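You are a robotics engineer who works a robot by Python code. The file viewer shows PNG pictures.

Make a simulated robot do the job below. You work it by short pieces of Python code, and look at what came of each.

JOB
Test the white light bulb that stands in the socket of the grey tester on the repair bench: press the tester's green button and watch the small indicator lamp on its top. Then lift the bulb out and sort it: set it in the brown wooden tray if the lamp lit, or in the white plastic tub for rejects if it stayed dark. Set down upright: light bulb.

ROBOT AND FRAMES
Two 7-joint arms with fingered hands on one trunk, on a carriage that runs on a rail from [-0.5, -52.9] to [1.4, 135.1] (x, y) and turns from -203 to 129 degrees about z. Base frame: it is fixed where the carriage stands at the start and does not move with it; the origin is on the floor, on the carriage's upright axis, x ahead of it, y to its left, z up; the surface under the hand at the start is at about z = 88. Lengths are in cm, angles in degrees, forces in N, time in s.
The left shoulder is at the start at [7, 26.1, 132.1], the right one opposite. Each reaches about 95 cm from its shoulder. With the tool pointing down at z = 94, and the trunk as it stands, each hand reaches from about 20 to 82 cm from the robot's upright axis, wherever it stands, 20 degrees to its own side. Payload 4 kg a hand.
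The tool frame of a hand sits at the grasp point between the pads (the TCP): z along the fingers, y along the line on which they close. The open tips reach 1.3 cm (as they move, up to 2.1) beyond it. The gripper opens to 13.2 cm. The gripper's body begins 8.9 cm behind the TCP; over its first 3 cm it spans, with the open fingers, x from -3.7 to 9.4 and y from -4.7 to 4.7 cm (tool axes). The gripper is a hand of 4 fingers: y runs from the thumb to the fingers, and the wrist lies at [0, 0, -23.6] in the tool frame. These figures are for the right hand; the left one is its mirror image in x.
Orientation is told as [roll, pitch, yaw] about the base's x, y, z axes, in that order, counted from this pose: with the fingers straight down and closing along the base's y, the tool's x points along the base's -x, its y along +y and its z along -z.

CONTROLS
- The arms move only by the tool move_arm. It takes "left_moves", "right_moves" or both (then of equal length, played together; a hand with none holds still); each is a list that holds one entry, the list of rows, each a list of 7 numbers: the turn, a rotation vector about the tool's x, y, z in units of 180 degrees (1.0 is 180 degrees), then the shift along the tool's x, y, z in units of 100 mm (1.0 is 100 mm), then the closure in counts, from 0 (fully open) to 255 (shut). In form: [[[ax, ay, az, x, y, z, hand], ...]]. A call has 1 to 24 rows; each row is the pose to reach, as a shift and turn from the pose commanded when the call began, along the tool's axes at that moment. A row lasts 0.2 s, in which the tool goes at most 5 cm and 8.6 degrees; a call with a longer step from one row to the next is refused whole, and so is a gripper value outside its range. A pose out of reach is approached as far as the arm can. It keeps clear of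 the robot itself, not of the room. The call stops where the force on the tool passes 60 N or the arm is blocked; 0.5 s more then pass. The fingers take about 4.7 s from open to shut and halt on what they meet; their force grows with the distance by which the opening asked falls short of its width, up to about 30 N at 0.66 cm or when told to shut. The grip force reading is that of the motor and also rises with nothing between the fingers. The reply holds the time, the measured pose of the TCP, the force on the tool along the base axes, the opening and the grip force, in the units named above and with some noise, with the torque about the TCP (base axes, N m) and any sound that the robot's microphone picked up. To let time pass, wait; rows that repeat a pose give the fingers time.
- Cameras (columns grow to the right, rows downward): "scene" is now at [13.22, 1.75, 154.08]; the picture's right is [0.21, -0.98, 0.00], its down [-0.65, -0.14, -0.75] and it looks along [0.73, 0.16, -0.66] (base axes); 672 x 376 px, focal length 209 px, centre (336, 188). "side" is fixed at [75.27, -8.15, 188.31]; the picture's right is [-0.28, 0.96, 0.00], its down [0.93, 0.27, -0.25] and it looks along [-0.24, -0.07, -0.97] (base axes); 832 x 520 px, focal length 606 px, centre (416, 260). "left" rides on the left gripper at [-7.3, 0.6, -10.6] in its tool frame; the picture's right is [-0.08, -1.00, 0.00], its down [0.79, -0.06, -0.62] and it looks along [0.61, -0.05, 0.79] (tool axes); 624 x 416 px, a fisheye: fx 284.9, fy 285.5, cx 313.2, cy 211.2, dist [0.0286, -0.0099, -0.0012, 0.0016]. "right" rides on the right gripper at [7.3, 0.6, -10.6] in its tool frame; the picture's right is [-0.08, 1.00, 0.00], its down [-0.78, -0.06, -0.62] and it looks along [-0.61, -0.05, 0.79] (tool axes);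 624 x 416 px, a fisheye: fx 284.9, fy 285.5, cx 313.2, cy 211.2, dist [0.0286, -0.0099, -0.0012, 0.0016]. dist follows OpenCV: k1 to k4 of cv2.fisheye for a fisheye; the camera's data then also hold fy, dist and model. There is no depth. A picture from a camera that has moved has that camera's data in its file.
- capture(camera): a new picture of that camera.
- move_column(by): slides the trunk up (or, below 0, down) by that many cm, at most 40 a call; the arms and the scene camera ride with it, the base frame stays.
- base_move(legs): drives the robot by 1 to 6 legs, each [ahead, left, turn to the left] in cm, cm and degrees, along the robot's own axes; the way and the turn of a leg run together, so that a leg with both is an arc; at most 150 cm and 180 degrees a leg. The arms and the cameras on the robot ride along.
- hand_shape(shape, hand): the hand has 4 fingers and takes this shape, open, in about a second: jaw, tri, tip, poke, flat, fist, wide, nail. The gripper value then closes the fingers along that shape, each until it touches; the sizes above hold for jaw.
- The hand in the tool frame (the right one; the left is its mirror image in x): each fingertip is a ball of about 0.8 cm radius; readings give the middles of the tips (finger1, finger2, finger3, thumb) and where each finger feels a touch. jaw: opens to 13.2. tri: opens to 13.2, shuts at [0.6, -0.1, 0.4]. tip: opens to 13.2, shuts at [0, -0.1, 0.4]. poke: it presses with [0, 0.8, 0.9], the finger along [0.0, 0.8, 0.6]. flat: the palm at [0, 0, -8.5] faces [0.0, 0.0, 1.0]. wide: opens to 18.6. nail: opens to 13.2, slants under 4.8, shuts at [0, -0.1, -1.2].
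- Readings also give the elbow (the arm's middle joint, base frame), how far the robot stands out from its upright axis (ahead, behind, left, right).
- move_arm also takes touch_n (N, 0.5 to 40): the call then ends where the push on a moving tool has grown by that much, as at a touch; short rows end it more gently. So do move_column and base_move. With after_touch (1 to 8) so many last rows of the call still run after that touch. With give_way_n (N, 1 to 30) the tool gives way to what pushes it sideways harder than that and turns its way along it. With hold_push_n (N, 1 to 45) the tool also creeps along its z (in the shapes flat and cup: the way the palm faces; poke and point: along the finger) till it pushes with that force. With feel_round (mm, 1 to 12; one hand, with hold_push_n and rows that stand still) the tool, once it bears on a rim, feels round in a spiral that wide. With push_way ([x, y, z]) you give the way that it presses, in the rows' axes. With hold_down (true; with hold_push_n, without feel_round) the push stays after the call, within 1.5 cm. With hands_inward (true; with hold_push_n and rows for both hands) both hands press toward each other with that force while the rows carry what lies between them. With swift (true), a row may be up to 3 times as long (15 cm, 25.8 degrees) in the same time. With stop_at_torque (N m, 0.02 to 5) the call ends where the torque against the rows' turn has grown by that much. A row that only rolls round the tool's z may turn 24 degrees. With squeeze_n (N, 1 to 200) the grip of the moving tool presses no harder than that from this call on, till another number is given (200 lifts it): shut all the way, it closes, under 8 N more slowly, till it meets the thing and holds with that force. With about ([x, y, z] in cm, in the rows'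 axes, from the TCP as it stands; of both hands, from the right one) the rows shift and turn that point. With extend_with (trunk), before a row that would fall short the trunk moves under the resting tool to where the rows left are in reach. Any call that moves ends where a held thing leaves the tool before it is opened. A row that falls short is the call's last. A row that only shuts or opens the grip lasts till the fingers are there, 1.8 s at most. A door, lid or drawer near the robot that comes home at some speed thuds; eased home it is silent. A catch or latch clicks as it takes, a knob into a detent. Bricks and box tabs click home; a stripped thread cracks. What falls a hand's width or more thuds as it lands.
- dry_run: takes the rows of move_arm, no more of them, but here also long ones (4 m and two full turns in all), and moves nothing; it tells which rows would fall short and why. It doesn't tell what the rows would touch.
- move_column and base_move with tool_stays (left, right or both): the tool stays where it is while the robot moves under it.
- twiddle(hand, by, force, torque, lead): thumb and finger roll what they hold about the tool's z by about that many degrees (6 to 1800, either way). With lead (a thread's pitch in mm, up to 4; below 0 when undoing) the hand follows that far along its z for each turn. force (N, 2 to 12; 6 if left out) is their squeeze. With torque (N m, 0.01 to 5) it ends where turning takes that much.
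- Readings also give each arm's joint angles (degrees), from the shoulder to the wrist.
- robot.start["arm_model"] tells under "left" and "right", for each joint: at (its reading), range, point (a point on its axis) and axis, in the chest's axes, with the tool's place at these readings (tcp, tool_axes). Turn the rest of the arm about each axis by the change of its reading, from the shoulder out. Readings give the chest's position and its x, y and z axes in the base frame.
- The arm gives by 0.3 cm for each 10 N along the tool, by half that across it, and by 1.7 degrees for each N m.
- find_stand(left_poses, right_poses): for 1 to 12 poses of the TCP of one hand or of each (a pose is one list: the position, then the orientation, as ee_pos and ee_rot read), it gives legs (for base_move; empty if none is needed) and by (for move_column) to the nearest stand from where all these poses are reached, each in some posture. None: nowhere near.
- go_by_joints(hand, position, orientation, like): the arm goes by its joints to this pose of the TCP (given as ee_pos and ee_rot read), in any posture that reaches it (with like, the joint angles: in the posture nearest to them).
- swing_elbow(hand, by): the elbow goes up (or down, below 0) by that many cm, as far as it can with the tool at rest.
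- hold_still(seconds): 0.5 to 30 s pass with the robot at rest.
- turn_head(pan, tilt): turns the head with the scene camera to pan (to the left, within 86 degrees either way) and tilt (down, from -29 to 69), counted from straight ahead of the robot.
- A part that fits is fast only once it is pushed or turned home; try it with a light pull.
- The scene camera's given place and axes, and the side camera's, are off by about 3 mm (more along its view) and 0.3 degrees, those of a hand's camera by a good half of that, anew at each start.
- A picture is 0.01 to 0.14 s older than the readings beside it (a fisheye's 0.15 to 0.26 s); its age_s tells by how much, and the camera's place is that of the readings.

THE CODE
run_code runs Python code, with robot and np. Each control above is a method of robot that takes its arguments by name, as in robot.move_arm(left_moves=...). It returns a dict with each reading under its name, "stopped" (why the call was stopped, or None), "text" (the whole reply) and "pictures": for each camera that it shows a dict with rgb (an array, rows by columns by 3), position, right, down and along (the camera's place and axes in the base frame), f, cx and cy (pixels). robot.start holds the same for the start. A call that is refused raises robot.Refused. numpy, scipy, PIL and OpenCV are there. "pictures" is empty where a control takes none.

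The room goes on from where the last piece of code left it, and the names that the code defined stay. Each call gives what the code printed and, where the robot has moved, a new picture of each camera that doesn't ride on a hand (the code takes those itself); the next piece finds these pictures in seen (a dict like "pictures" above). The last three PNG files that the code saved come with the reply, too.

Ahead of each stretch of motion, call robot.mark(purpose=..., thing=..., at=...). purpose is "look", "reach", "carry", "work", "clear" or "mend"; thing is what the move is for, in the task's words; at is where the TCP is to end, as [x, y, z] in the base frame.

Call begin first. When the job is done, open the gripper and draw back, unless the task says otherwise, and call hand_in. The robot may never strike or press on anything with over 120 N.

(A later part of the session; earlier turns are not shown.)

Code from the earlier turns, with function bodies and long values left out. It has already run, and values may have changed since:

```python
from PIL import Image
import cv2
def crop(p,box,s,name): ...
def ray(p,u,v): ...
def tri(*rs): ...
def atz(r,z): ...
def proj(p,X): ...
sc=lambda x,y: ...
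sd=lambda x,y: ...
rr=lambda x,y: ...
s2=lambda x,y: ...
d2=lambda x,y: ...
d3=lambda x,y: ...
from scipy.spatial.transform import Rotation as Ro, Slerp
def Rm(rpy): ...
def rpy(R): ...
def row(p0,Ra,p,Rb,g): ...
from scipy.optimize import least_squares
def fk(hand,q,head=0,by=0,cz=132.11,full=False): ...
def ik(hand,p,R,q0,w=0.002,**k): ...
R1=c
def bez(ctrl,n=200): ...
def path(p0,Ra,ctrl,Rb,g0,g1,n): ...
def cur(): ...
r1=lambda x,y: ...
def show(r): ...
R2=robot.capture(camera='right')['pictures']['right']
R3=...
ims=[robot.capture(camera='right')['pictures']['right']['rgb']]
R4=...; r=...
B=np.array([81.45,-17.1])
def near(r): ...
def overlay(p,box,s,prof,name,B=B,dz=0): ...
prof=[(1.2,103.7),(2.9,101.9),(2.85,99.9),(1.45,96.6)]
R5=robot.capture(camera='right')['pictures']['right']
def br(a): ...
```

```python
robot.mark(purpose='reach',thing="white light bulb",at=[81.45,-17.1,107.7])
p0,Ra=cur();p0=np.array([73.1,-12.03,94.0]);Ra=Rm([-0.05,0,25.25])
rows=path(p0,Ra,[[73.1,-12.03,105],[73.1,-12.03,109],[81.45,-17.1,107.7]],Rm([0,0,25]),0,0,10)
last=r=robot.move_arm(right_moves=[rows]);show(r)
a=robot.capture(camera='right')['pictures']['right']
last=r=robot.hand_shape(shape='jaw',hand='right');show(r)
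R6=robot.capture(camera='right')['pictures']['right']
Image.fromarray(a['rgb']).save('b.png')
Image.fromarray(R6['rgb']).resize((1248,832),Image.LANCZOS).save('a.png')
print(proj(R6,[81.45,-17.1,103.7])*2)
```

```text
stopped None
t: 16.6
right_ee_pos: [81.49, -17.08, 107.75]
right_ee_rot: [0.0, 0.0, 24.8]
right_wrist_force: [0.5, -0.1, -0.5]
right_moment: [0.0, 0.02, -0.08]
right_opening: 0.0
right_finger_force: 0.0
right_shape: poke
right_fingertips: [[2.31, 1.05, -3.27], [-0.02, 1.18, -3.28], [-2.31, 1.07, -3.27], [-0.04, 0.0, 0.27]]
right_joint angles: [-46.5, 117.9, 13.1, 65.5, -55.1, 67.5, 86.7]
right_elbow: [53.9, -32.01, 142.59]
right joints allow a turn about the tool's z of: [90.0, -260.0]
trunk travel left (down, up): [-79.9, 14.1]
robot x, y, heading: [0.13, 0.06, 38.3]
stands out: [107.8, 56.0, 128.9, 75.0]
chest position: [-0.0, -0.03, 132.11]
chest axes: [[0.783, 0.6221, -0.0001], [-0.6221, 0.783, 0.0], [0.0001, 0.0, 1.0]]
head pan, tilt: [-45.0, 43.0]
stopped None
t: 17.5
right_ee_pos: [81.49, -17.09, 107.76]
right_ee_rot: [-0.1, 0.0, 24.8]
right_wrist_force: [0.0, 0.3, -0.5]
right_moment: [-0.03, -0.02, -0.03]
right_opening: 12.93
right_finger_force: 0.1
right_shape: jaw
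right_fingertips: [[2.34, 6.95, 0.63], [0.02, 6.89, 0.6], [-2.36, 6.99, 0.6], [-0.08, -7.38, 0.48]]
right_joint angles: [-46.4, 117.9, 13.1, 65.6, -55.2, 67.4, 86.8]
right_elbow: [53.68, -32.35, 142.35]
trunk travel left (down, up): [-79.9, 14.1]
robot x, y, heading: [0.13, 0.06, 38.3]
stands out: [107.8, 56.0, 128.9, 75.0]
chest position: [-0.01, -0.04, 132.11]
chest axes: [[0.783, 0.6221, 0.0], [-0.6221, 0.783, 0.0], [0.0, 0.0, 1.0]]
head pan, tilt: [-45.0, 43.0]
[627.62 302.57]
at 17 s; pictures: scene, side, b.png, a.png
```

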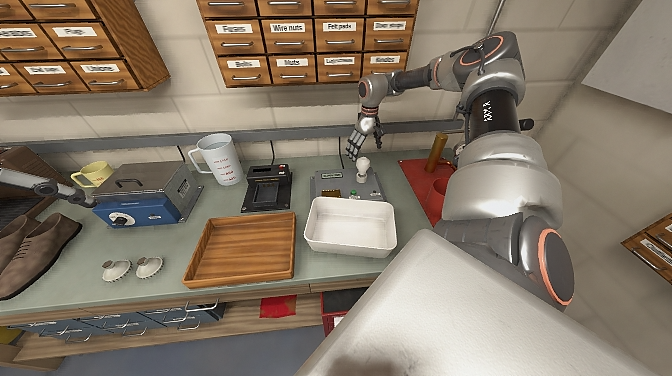

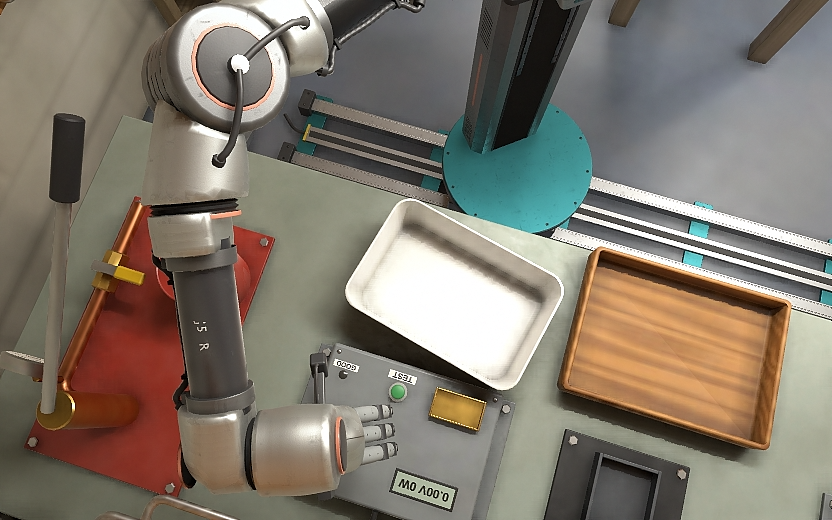

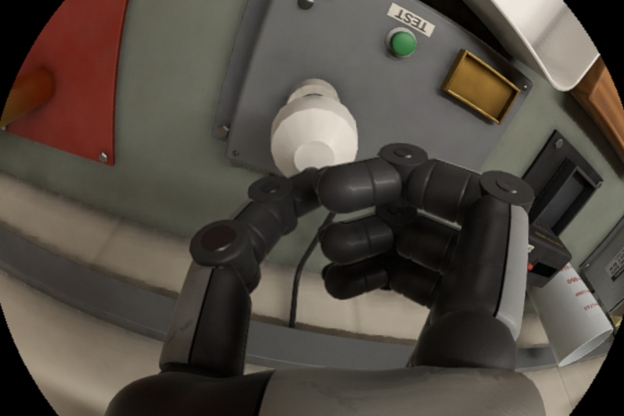

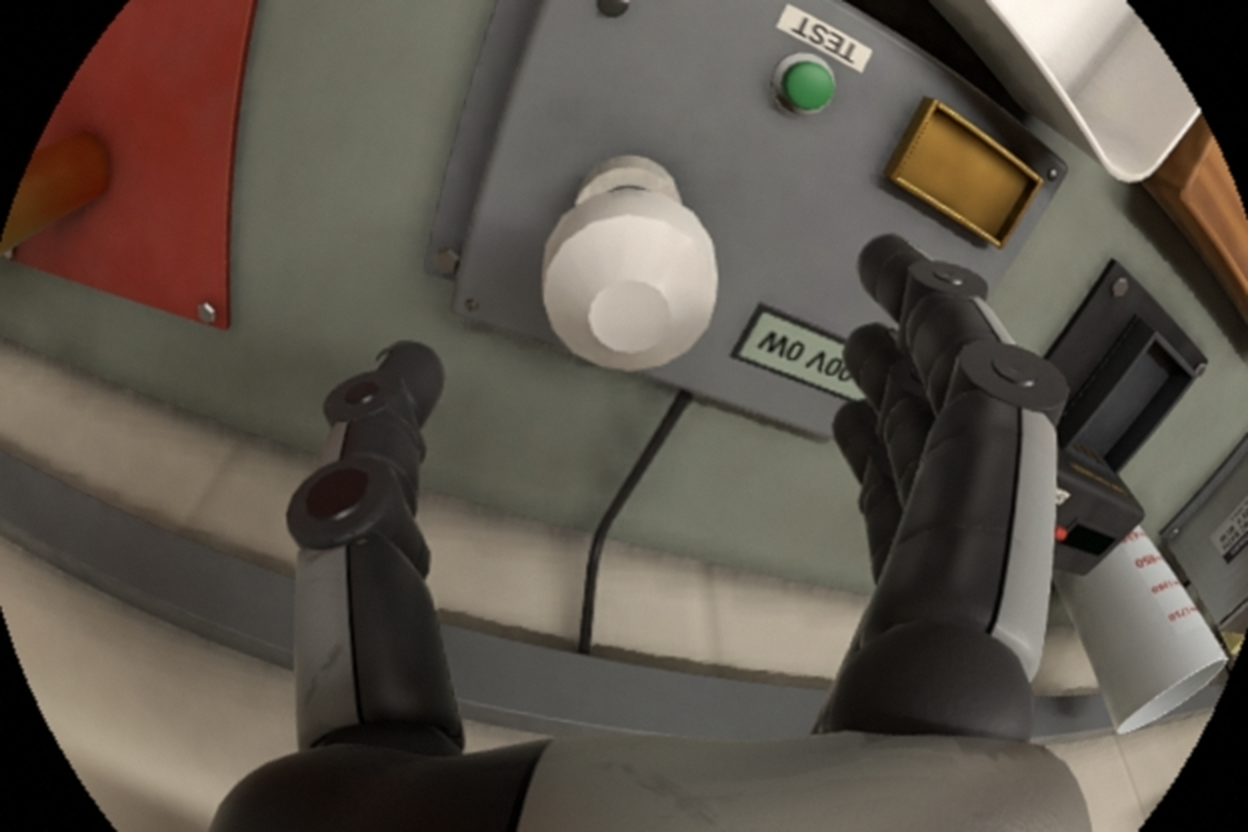

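```python
r6=lambda x,y:ray(R6,x/2-.5,y/2-.5)
print('top',tri(r6(629,316),rr(452,885),r1(258.5,357)),tri(r6(629,316),rr(452,885),r1(258.5,357),sd(283,481)))
print('button',tri(r6(810,86),rr(621,235),r1(385,252),ray(R2,315.5,153.5)), atz(r6(810,86),93.3))
# fit circles
def fitc(pts,z):
    X=np.array([atz(p,z)[:2] for p in pts]);s=least_squares(lambda c:np.linalg.norm(X-c[:2],axis=1)-c[2],[*X.mean(0),2]);return s.x,np.abs(s.fun).max()
for z in (102.2,102.5):print(z,fitc([r6(545,285),r6(630,215),r6(715,285),r6(630,370),r6(570,238),r6(688,238)],z))
print(fitc([r6(589,316),r6(629,281),r6(669,316),r6(629,352)],103.7))
Bn=np.array([81.72,-16.95])
prof=[(1.15,103.7),(2.65,102.4),(2.9,100.2),(1.4,96.2),(2.25,95.3),(2.25,92.4)]
overlay(R1,(105,125,185,200),12,prof,'a.png',B=Bn)
overlay(R2,(110,180,260,380),5,prof,'b.png',B=Bn)
overlay(R6,(255,65,375,195),8,prof,'c.png',B=Bn)
```

```text
top (array([ 81.77, -17.05, 103.57]), [0.15, 0.04, 0.12]) (array([ 81.49, -17.03, 103.82]), [0.25, 0.15, 0.05, 0.22])
button (array([ 73.39, -11.91,  93.08]), [0.16, 0.03, 0.12, 0.12]) [ 73.52 -11.87  93.3 ]
102.2 (array([ 81.95, -16.88,   2.66]), np.float64(0.033755132632597995))
102.5 (array([ 81.81, -16.93,   2.62]), np.float64(0.03285350796739639))
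(array([ 81.87, -16.93,   1.15]), np.float64(0.0007155810970704835))
at 17 s; pictures: a.png, b.png, c.png
```

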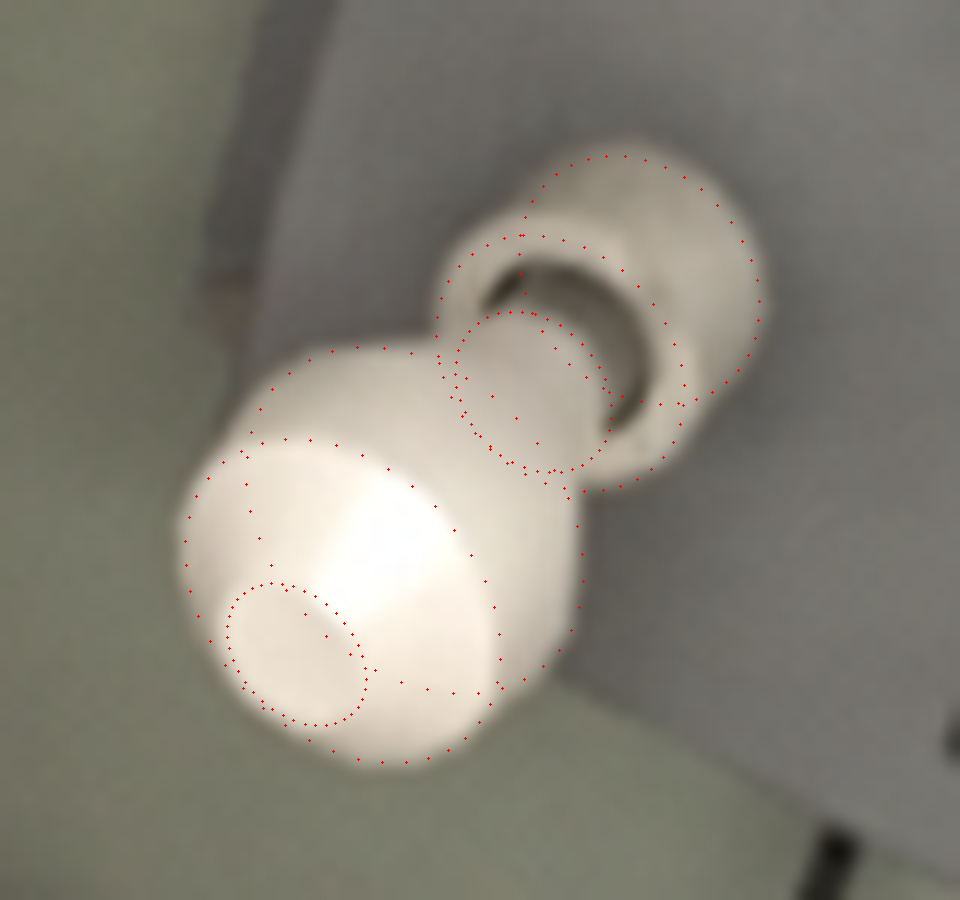

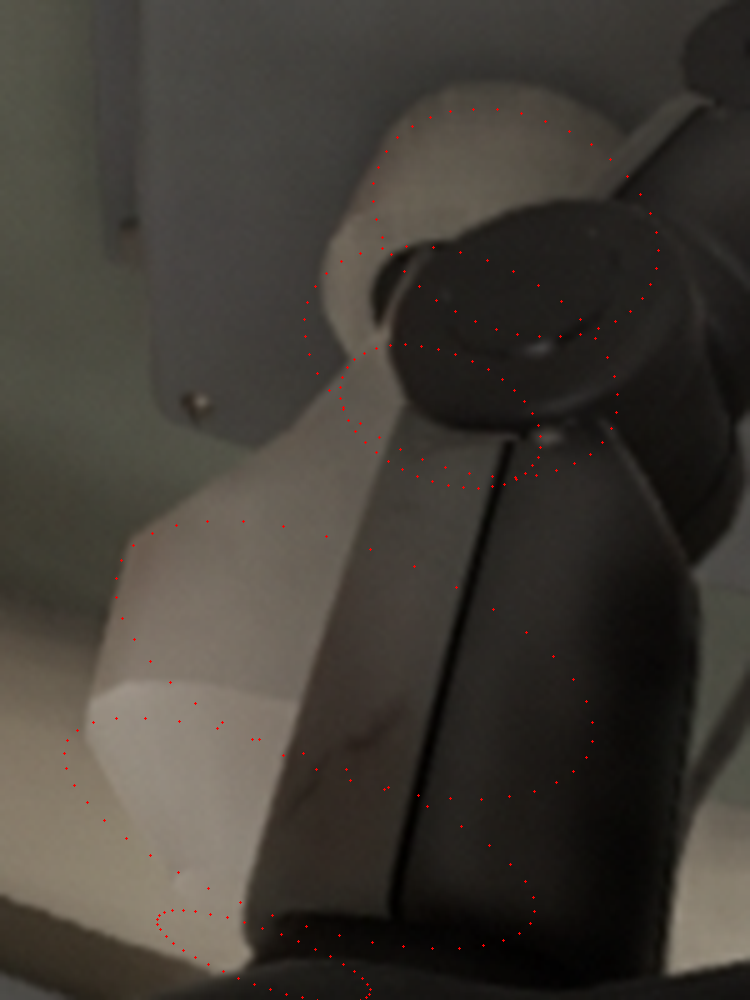

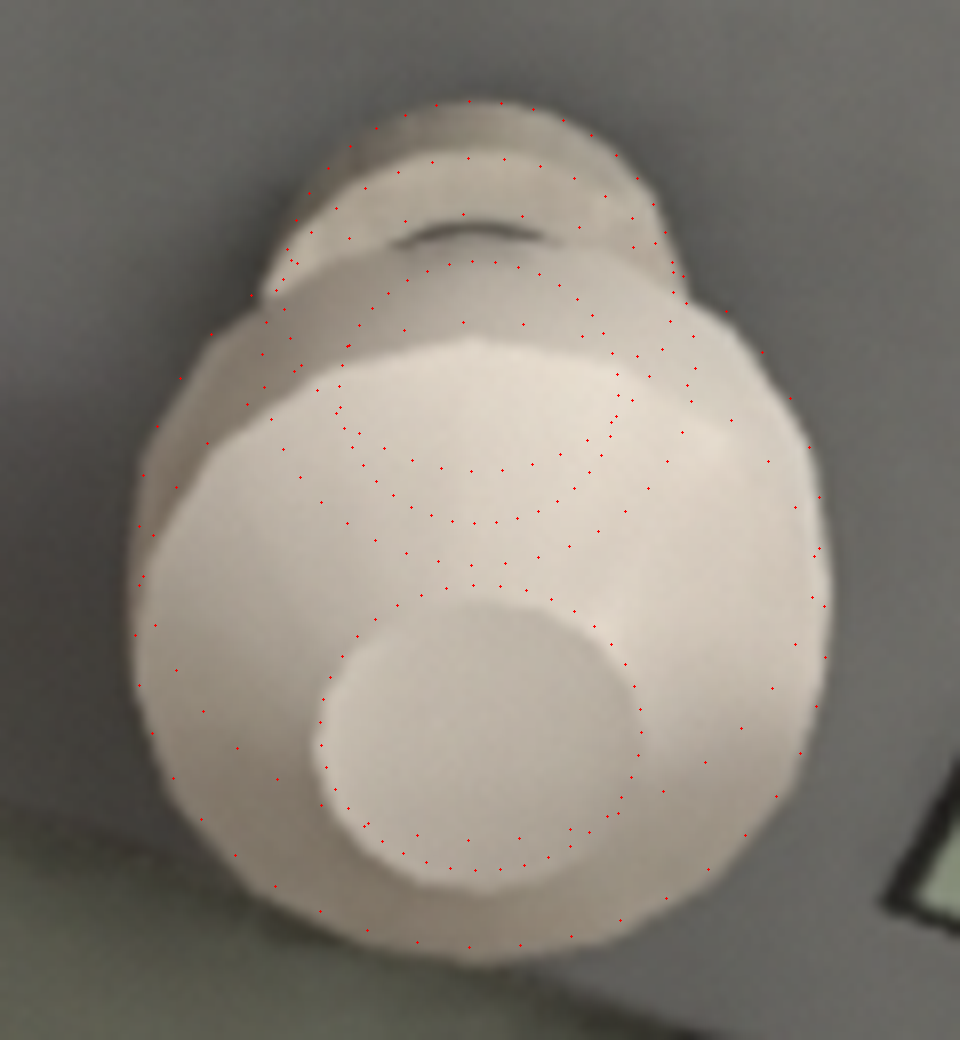

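```python
G=np.array([81.74,-16.93,101.5])
robot.mark(purpose='reach',thing="white light bulb",at=G.tolist())
p0,Ra=cur();Ra=Rm([-0.05,0,24.8])
rows=path(p0,Ra,[[G[0],G[1],105],G],Rm([0,0,24.8]),0,95,8)
last=r=robot.move_arm(right_moves=[rows],squeeze_n=8);show(r)
R7=robot.capture(camera='right')['pictures']['right']
Image.fromarray(R7['rgb']).resize((1248,832),Image.LANCZOS).save('a.png')
print(proj(R7,[81.8,-17,103.55])*2)
```

```text
stopped None
t: 19.6
right_ee_pos: [81.78, -17.12, 101.44]
right_ee_rot: [-0.1, 0.0, 24.8]
right_wrist_force: [-0.5, 0.2, 0.2]
right_moment: [-0.01, -0.01, 0.0]
right_opening: 8.55
right_finger_force: 3.5
right_shape: jaw
right_fingertips: [[2.27, 4.98, 0.56], [0.01, 5.01, 0.46], [-2.33, 5.05, 0.48], [-0.01, -5.28, 0.3]]
right_joint angles: [-56.4, 118.5, 14.6, 63.9, -51.8, 60.1, 85.0]
right_elbow: [55.21, -30.52, 139.89]
right joints allow a turn about the tool's z of: [120.0, -260.0]
trunk travel left (down, up): [-79.9, 14.1]
robot x, y, heading: [0.13, 0.06, 38.3]
stands out: [107.8, 56.0, 128.9, 75.2]
chest position: [-0.01, -0.04, 132.11]
chest axes: [[0.783, 0.6221, 0.0], [-0.6221, 0.783, 0.0], [0.0, 0.0, 1.0]]
head pan, tilt: [-45.0, 43.0]
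[630.83 444.62]
at 20 s; pictures: scene, side, a.png
```

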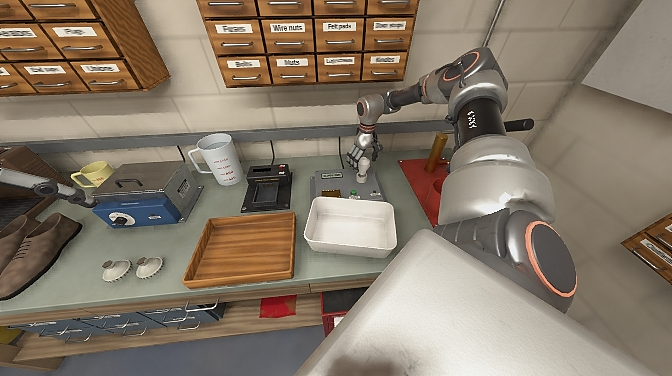

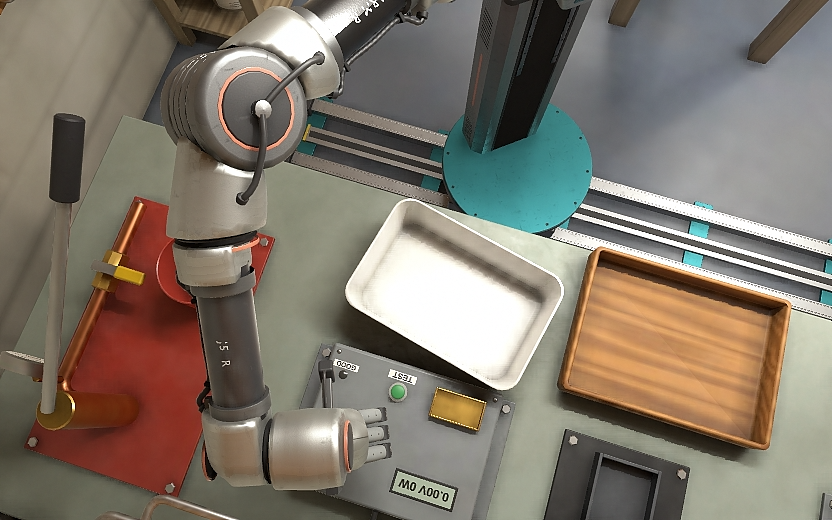

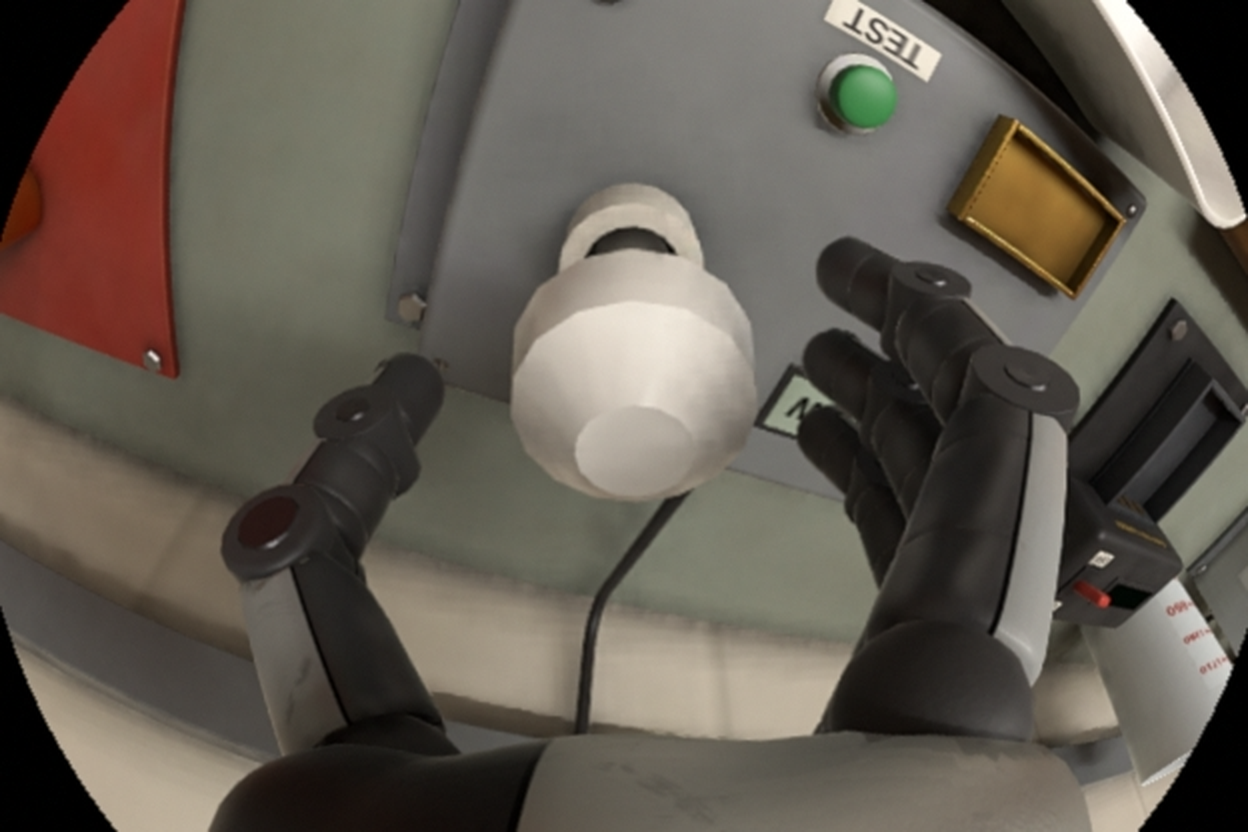

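```python
robot.mark(purpose='reach',thing="white light bulb",at=[81.78,-17.0,101.2])
last=r=robot.move_arm(right_moves=[[[0,0,0,-0.003,0.008,0.025,110],[0,0,0,-0.003,0.008,0.025,255]]],squeeze_n=8);show(r)
R8=robot.capture(camera='right')['pictures']['right']
Image.fromarray(R8['rgb']).resize((1248,832),Image.LANCZOS).save('a.png')
```

```text
stopped None
t: 22.5
right_ee_pos: [81.79, -16.97, 101.12]
right_ee_rot: [0.0, 0.0, 24.8]
right_wrist_force: [-0.9, 0.3, -0.4]
right_moment: [0.01, 0.01, 0.01]
right_opening: 4.89
right_finger_force: 7.9
right_shape: jaw
right_fingertips: [[2.26, 2.32, 0.5], [0.04, 3.28, 0.56], [-2.33, 2.57, 0.54], [-0.02, -4.01, 0.34]]
right_touch: [[1.85, 1.8, 0.6], [-0.05, 2.63, 0.54], [-2.04, 1.98, 0.56], [0.03, -3.23, 0.41]]
right_joint angles: [-57.0, 118.6, 14.8, 63.9, -51.5, 59.7, 85.0]
right_elbow: [55.29, -30.56, 139.94]
right joints allow a turn about the tool's z of: [120.0, -260.0]
trunk travel left (down, up): [-79.9, 14.1]
robot x, y, heading: [0.13, 0.06, 38.3]
stands out: [107.8, 56.0, 128.9, 75.1]
chest position: [-0.01, -0.03, 132.11]
chest axes: [[0.7829, 0.6221, 0.0], [-0.6221, 0.7829, 0.0], [0.0, 0.0, 1.0]]
head pan, tilt: [-45.0, 43.0]
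at 22 s; pictures: scene, side, a.png
```

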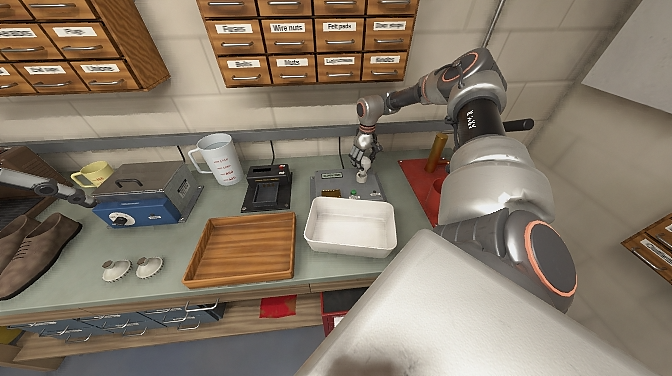

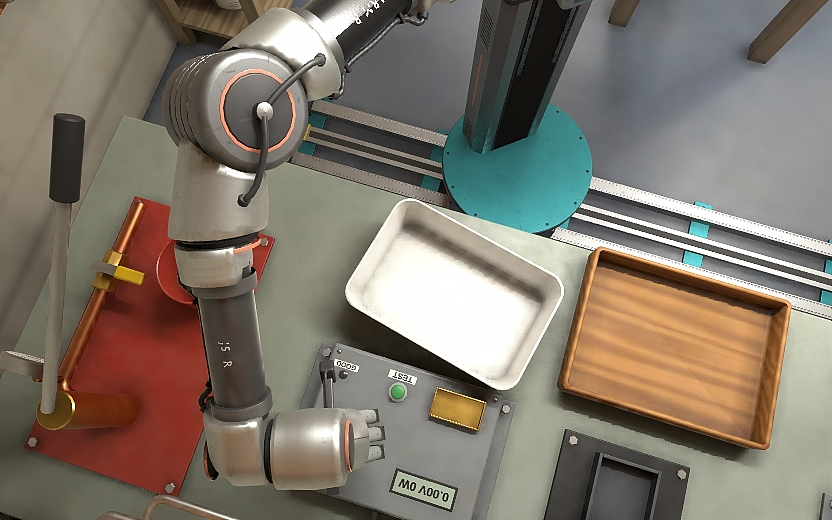

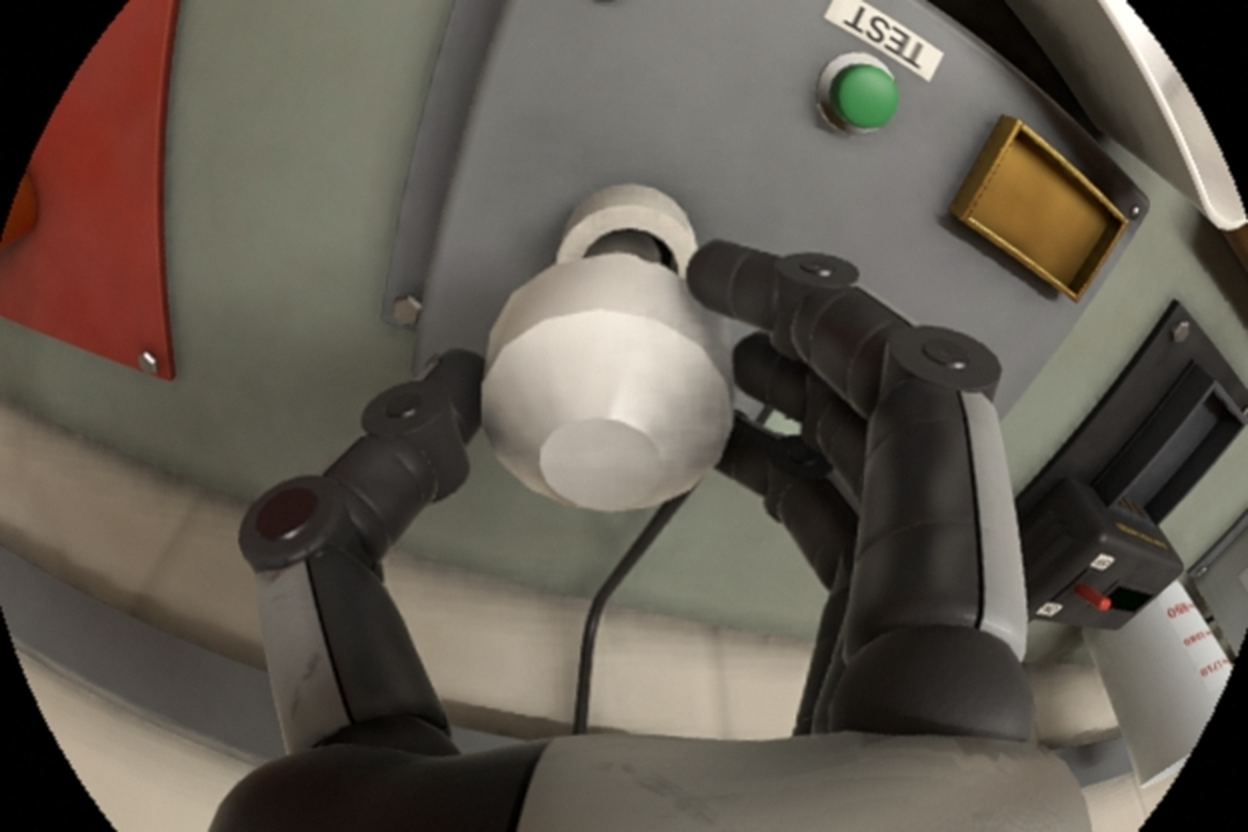

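```python
robot.mark(purpose='carry',thing="white light bulb",at=[81.79,-17.0,108.6])
ds=[0.3,0.9,1.8,2.9,4.2,5.6,6.8,7.5]
last=r=robot.move_arm(right_moves=[[[0,0,0,0,0,-d/10,255] for d in ds]]);show(r)
R9=robot.capture(camera='right')['pictures']['right']
S9=robot.capture(camera='scene')['pictures']['scene']
L9=robot.capture(camera='left')['pictures']['left']
Image.fromarray(R9['rgb']).resize((1248,832),Image.LANCZOS).save('a.png')
crop(S9,(335,120,395,190),14,'b.png')
Image.fromarray(L9['rgb']).save('c.png')
```

```text
stopped None
t: 24.5
right_ee_pos: [81.75, -16.93, 108.67]
right_ee_rot: [-0.1, 0.0, 24.8]
right_wrist_force: [-0.2, -0.7, -0.5]
right_moment: [-0.03, 0.0, 0.0]
right_opening: 4.88
right_finger_force: 8.2
right_shape: jaw
right_fingertips: [[2.26, 2.32, 0.5], [0.01, 3.18, 0.44], [-2.33, 2.57, 0.54], [-0.02, -4.01, 0.34]]
right_touch: [[1.93, 1.8, 0.58], [0.01, 2.59, 0.59], [-2.04, 2.03, 0.6], [-0.01, -3.28, 0.41]]
right_joint angles: [-46.1, 118.2, 13.7, 64.8, -55.2, 68.6, 86.5]
right_elbow: [53.74, -32.17, 142.59]
right joints allow a turn about the tool's z of: [90.0, -260.0]
trunk travel left (down, up): [-79.9, 14.1]
robot x, y, heading: [0.13, 0.06, 38.3]
stands out: [107.8, 56.0, 128.9, 75.1]
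chest position: [-0.0, 0.05, 132.16]
chest axes: [[0.783, 0.6221, -0.0001], [-0.6221, 0.783, 0.0], [0.0001, 0.0, 1.0]]
head pan, tilt: [-45.0, 43.0]
at 25 s; pictures: scene, side, a.png, b.png, c.png
```

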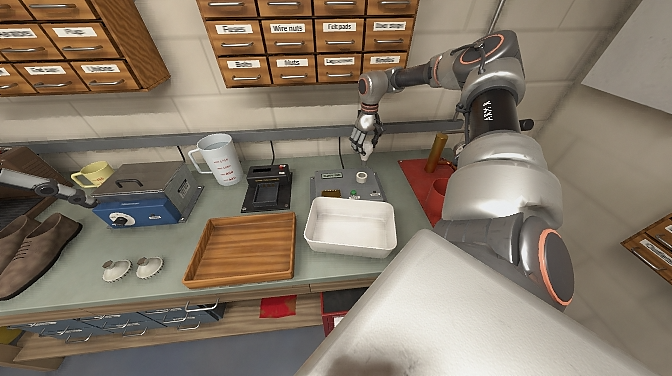

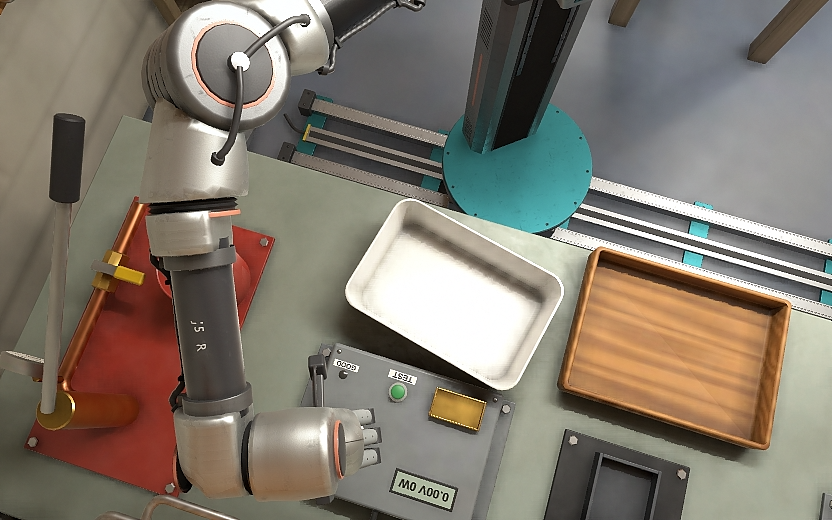

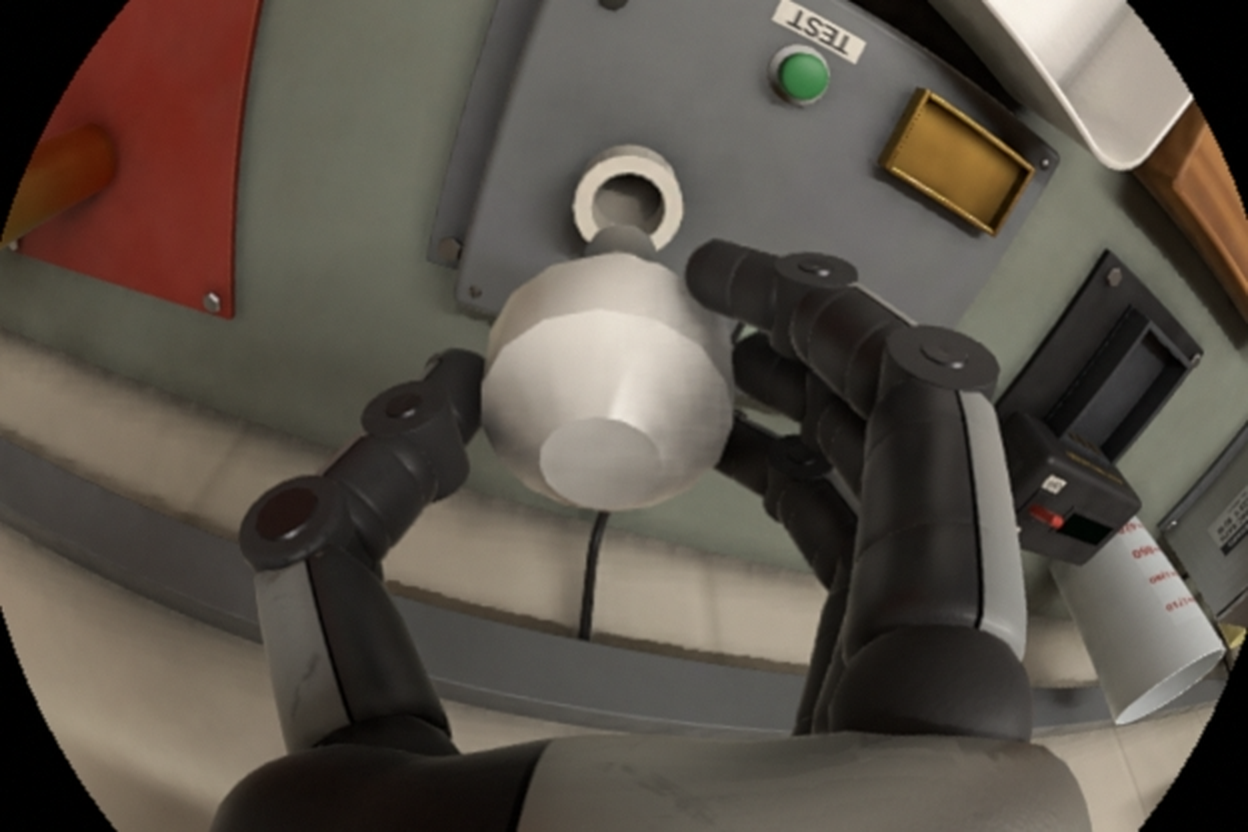

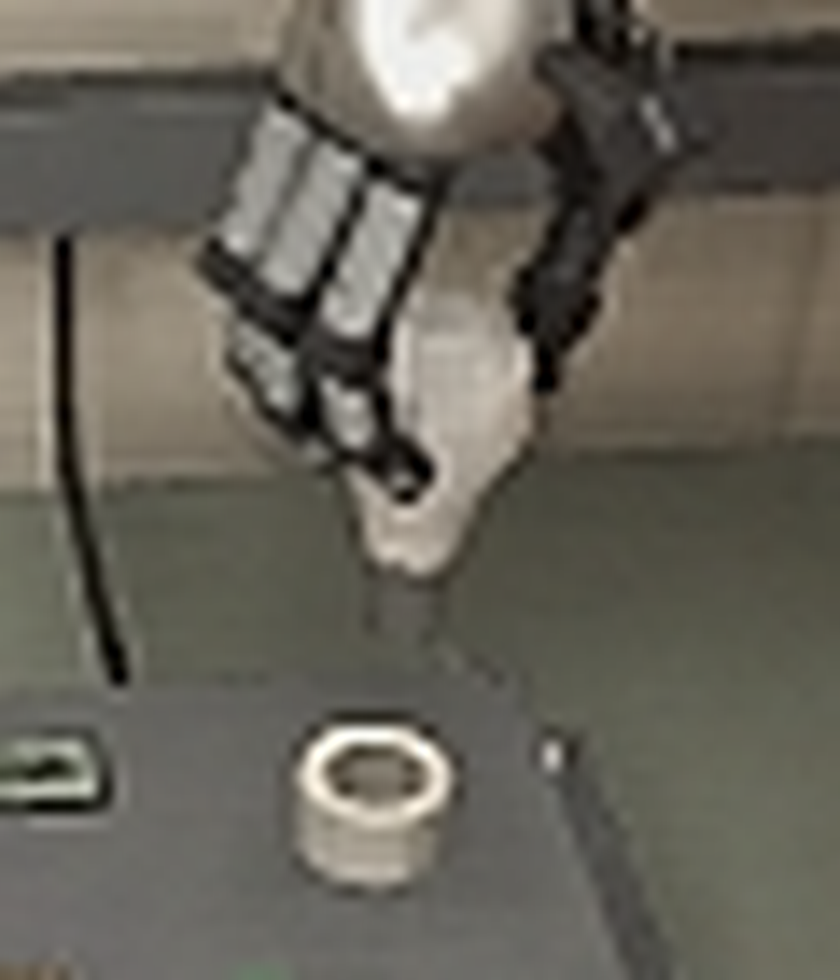

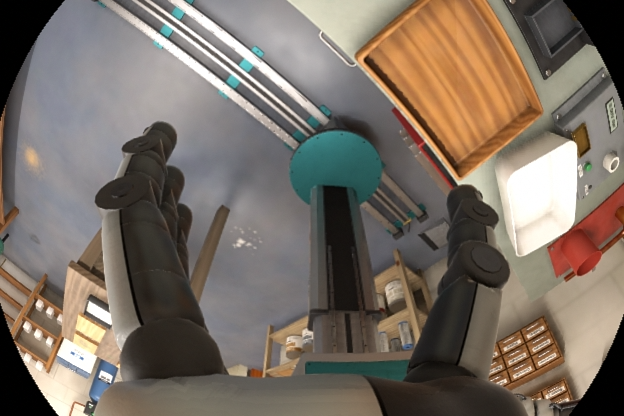

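```python
q=lambda P_,x,y:ray(P_,x/2-.5,y/2-.5)
Rt=Rm([0,0,24.8])
a=atz(q(R7,634,451),103.6);b=atz(q(R8,601,463),103.6);print(a,b,Rt.T@(b-a))
print('socket',fitc([q(R9,573,207),q(R9,628,153),q(R9,683,207),q(R9,660,250),q(R9,585,241)],95.1), tri(q(R9,628,207),ray(S9,335+377/14-.5,120+772/14-.5),ray(L9,615.5,163)))
print('top',tri(q(R7,634,451),r6(629,316),rr(452,885),r1(258.5,357)))
crop(R9,(235,100,385,265),7,'a.png')
crop(R7,(235,85,385,265),6,'b.png')
```

```text
[ 81.88 -16.93 103.6 ] [ 82.   -17.34 103.6 ] [ 0.06 -0.42  0.  ]
socket (array([ 81.66, -17.13,   2.41]), np.float64(0.0409869819284312)) (array([ 82.24, -17.04,  94.82]), [0.54, 0.31, 0.49])
top (array([ 81.76, -17.03, 103.63]), [0.11, 0.12, 0.08, 0.15])
at 25 s; pictures: a.png, b.png
```

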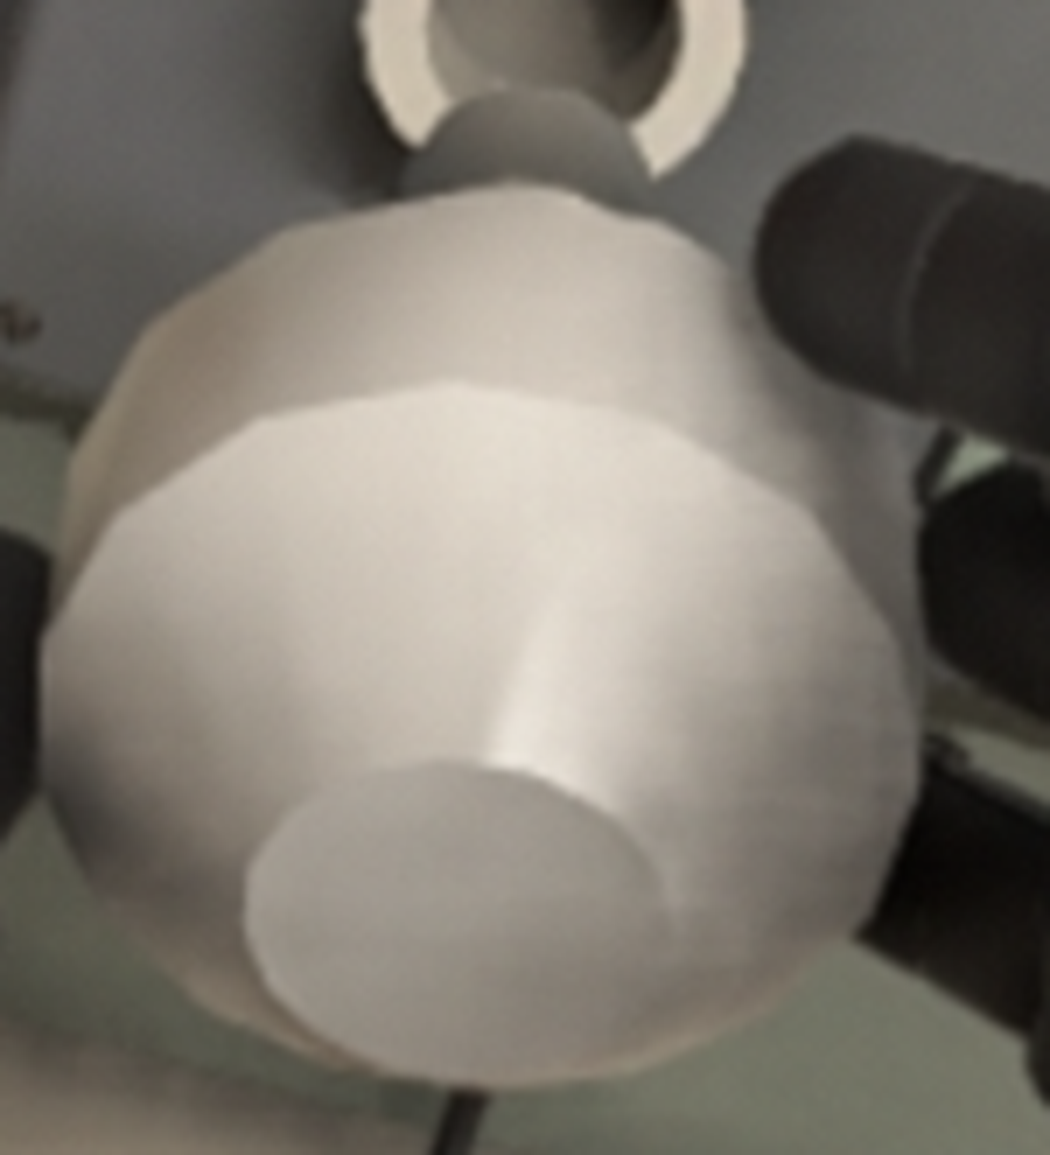

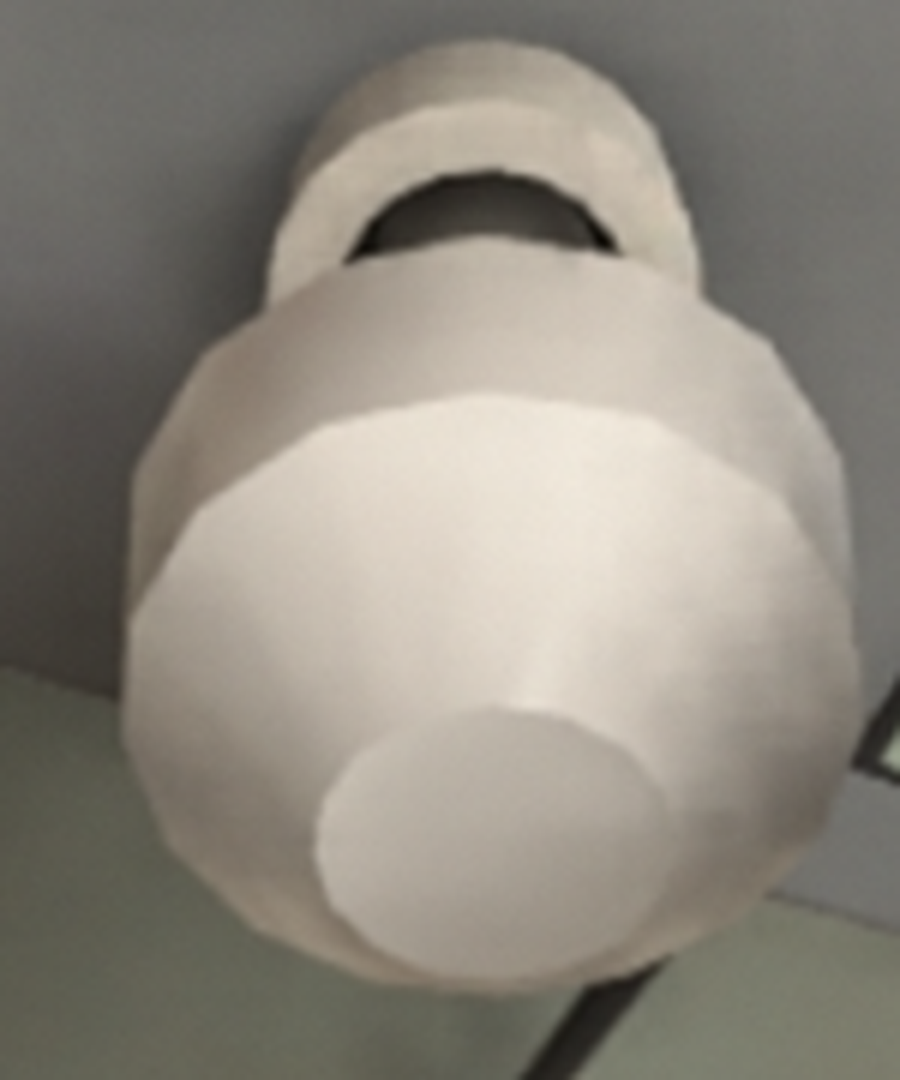

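```python
r9=lambda x,y:ray(R9,235+x/7-.5,100+y/7-.5)
p0,Ra=cur()
top=atz(r9(458,922),103.62+7.55);print('top tool',Ra.T@(top-p0))
for z in (100.0,100.45,100.9):
    X=np.array([atz(r9(*uv),z)[:2] for uv in [(420,150),(450,110),(490,92),(530,87),(575,95),(615,120),(640,155)]])
    s=least_squares(lambda c:np.linalg.norm(X-c[:2],axis=1)-1.28,[81.8,-17])
    bot=np.r_[s.x,z];ax=Ra.T@(bot-top);print(z,Ra.T@(bot-p0),np.degrees(ax[:2]/ax[2]),np.abs(s.fun).max())
print('tub centre',np.mean([atz(d2(290,82),96.4),atz(d2(68,475),96.4),atz(d2(720,832),96.4),atz(d2(928,412),96.4)],0))
```

```text
top tool [ 0.09 -0.68 -2.5 ]
100.0 [-0.25 -0.42  8.67] [-1.75  1.35] 0.03004274482717184
100.45 [-0.11 -0.4   8.22] [-1.08  1.49] 0.036942150999903056
100.9 [ 0.03 -0.39  7.77] [-0.32  1.63] 0.05981425764324566
tub centre [55.81 -7.76 96.4 ]
at 25 s; pictures: none, as the robot has not moved
```

```python
axb=np.array([-0.011,0.03,1]);axb/=np.linalg.norm(axb)
Rc=Ro.from_rotvec(np.cross(axb,[0,0,1])).as_matrix()
Rp=Rm([0,0,28])@Rc
print(Rp@axb,rpy(Rp))
T=np.array([55.8,-7.6,99.2])
rows=path(p0,Rm([-0.05,0,24.8]),[[62,-9.8,110],[55.8,-7.6,110],T],Rp,255,255,15)
d=robot.dry_run(right_moves=[rows])['text'];print(d)
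if d.startswith('every'):
    robot.mark(purpose='carry',thing="white light bulb to the white plastic tub",at=[55.8,-7.6,97.3])
    last=r=robot.move_arm(right_moves=[rows]);show(r)
    R10=robot.capture(camera='right')['pictures']['right']
    S10=robot.capture(camera='scene')['pictures']['scene']
    L10=robot.capture(camera='left')['pictures']['left']
    Image.fromarray(R10['rgb']).resize((1248,832),Image.LANCZOS).save('a.png')
    crop(S10,(295,165,405,265),9,'b.png')
    crop(L10,(485,120,605,265),7,'c.png')
```

```text
[-0.  0. -1.] [-1.72  0.63 27.99]
every row is in reach
right fingertips at the last pose, as now bent (base frame): [[52.7, -6.6, 98.7], [54.3, -4.7, 98.6], [56.6, -4.3, 98.6], [57.6, -11.1, 98.9]]
stopped None
t: 27.9
right_ee_pos: [55.68, -7.65, 99.06]
right_ee_rot: [-1.4, 0.6, 27.9]
right_wrist_force: [-0.1, -0.3, -0.8]
right_moment: [-0.03, 0.01, -0.01]
right_opening: 4.88
right_finger_force: 8.2
right_shape: jaw
right_fingertips: [[2.26, 2.32, 0.5], [0.01, 3.18, 0.44], [-2.33, 2.57, 0.54], [-0.02, -4.01, 0.34]]
right_touch: [[1.91, 1.79, 0.64], [0.01, 2.65, 0.63], [-2.03, 2.02, 0.58], [0.03, -3.31, 0.37]]
right_joint angles: [-40.7, 120.7, 7.6, 117.4, -84.0, 48.9, 139.3]
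right_elbow: [53.17, -31.51, 144.8]
right joints allow a turn about the tool's z of: [50.0, -310.0]
trunk travel left (down, up): [-79.9, 14.1]
robot x, y, heading: [0.13, 0.06, 38.3]
stands out: [107.8, 56.0, 128.9, 66.3]
chest position: [0.01, 0.04, 132.18]
chest axes: [[0.783, 0.6221, -0.0001], [-0.6221, 0.783, 0.0002], [0.0002, -0.0001, 1.0]]
head pan, tilt: [-45.0, 43.0]
at 28 s; pictures: scene, side, a.png, b.png, c.png
```

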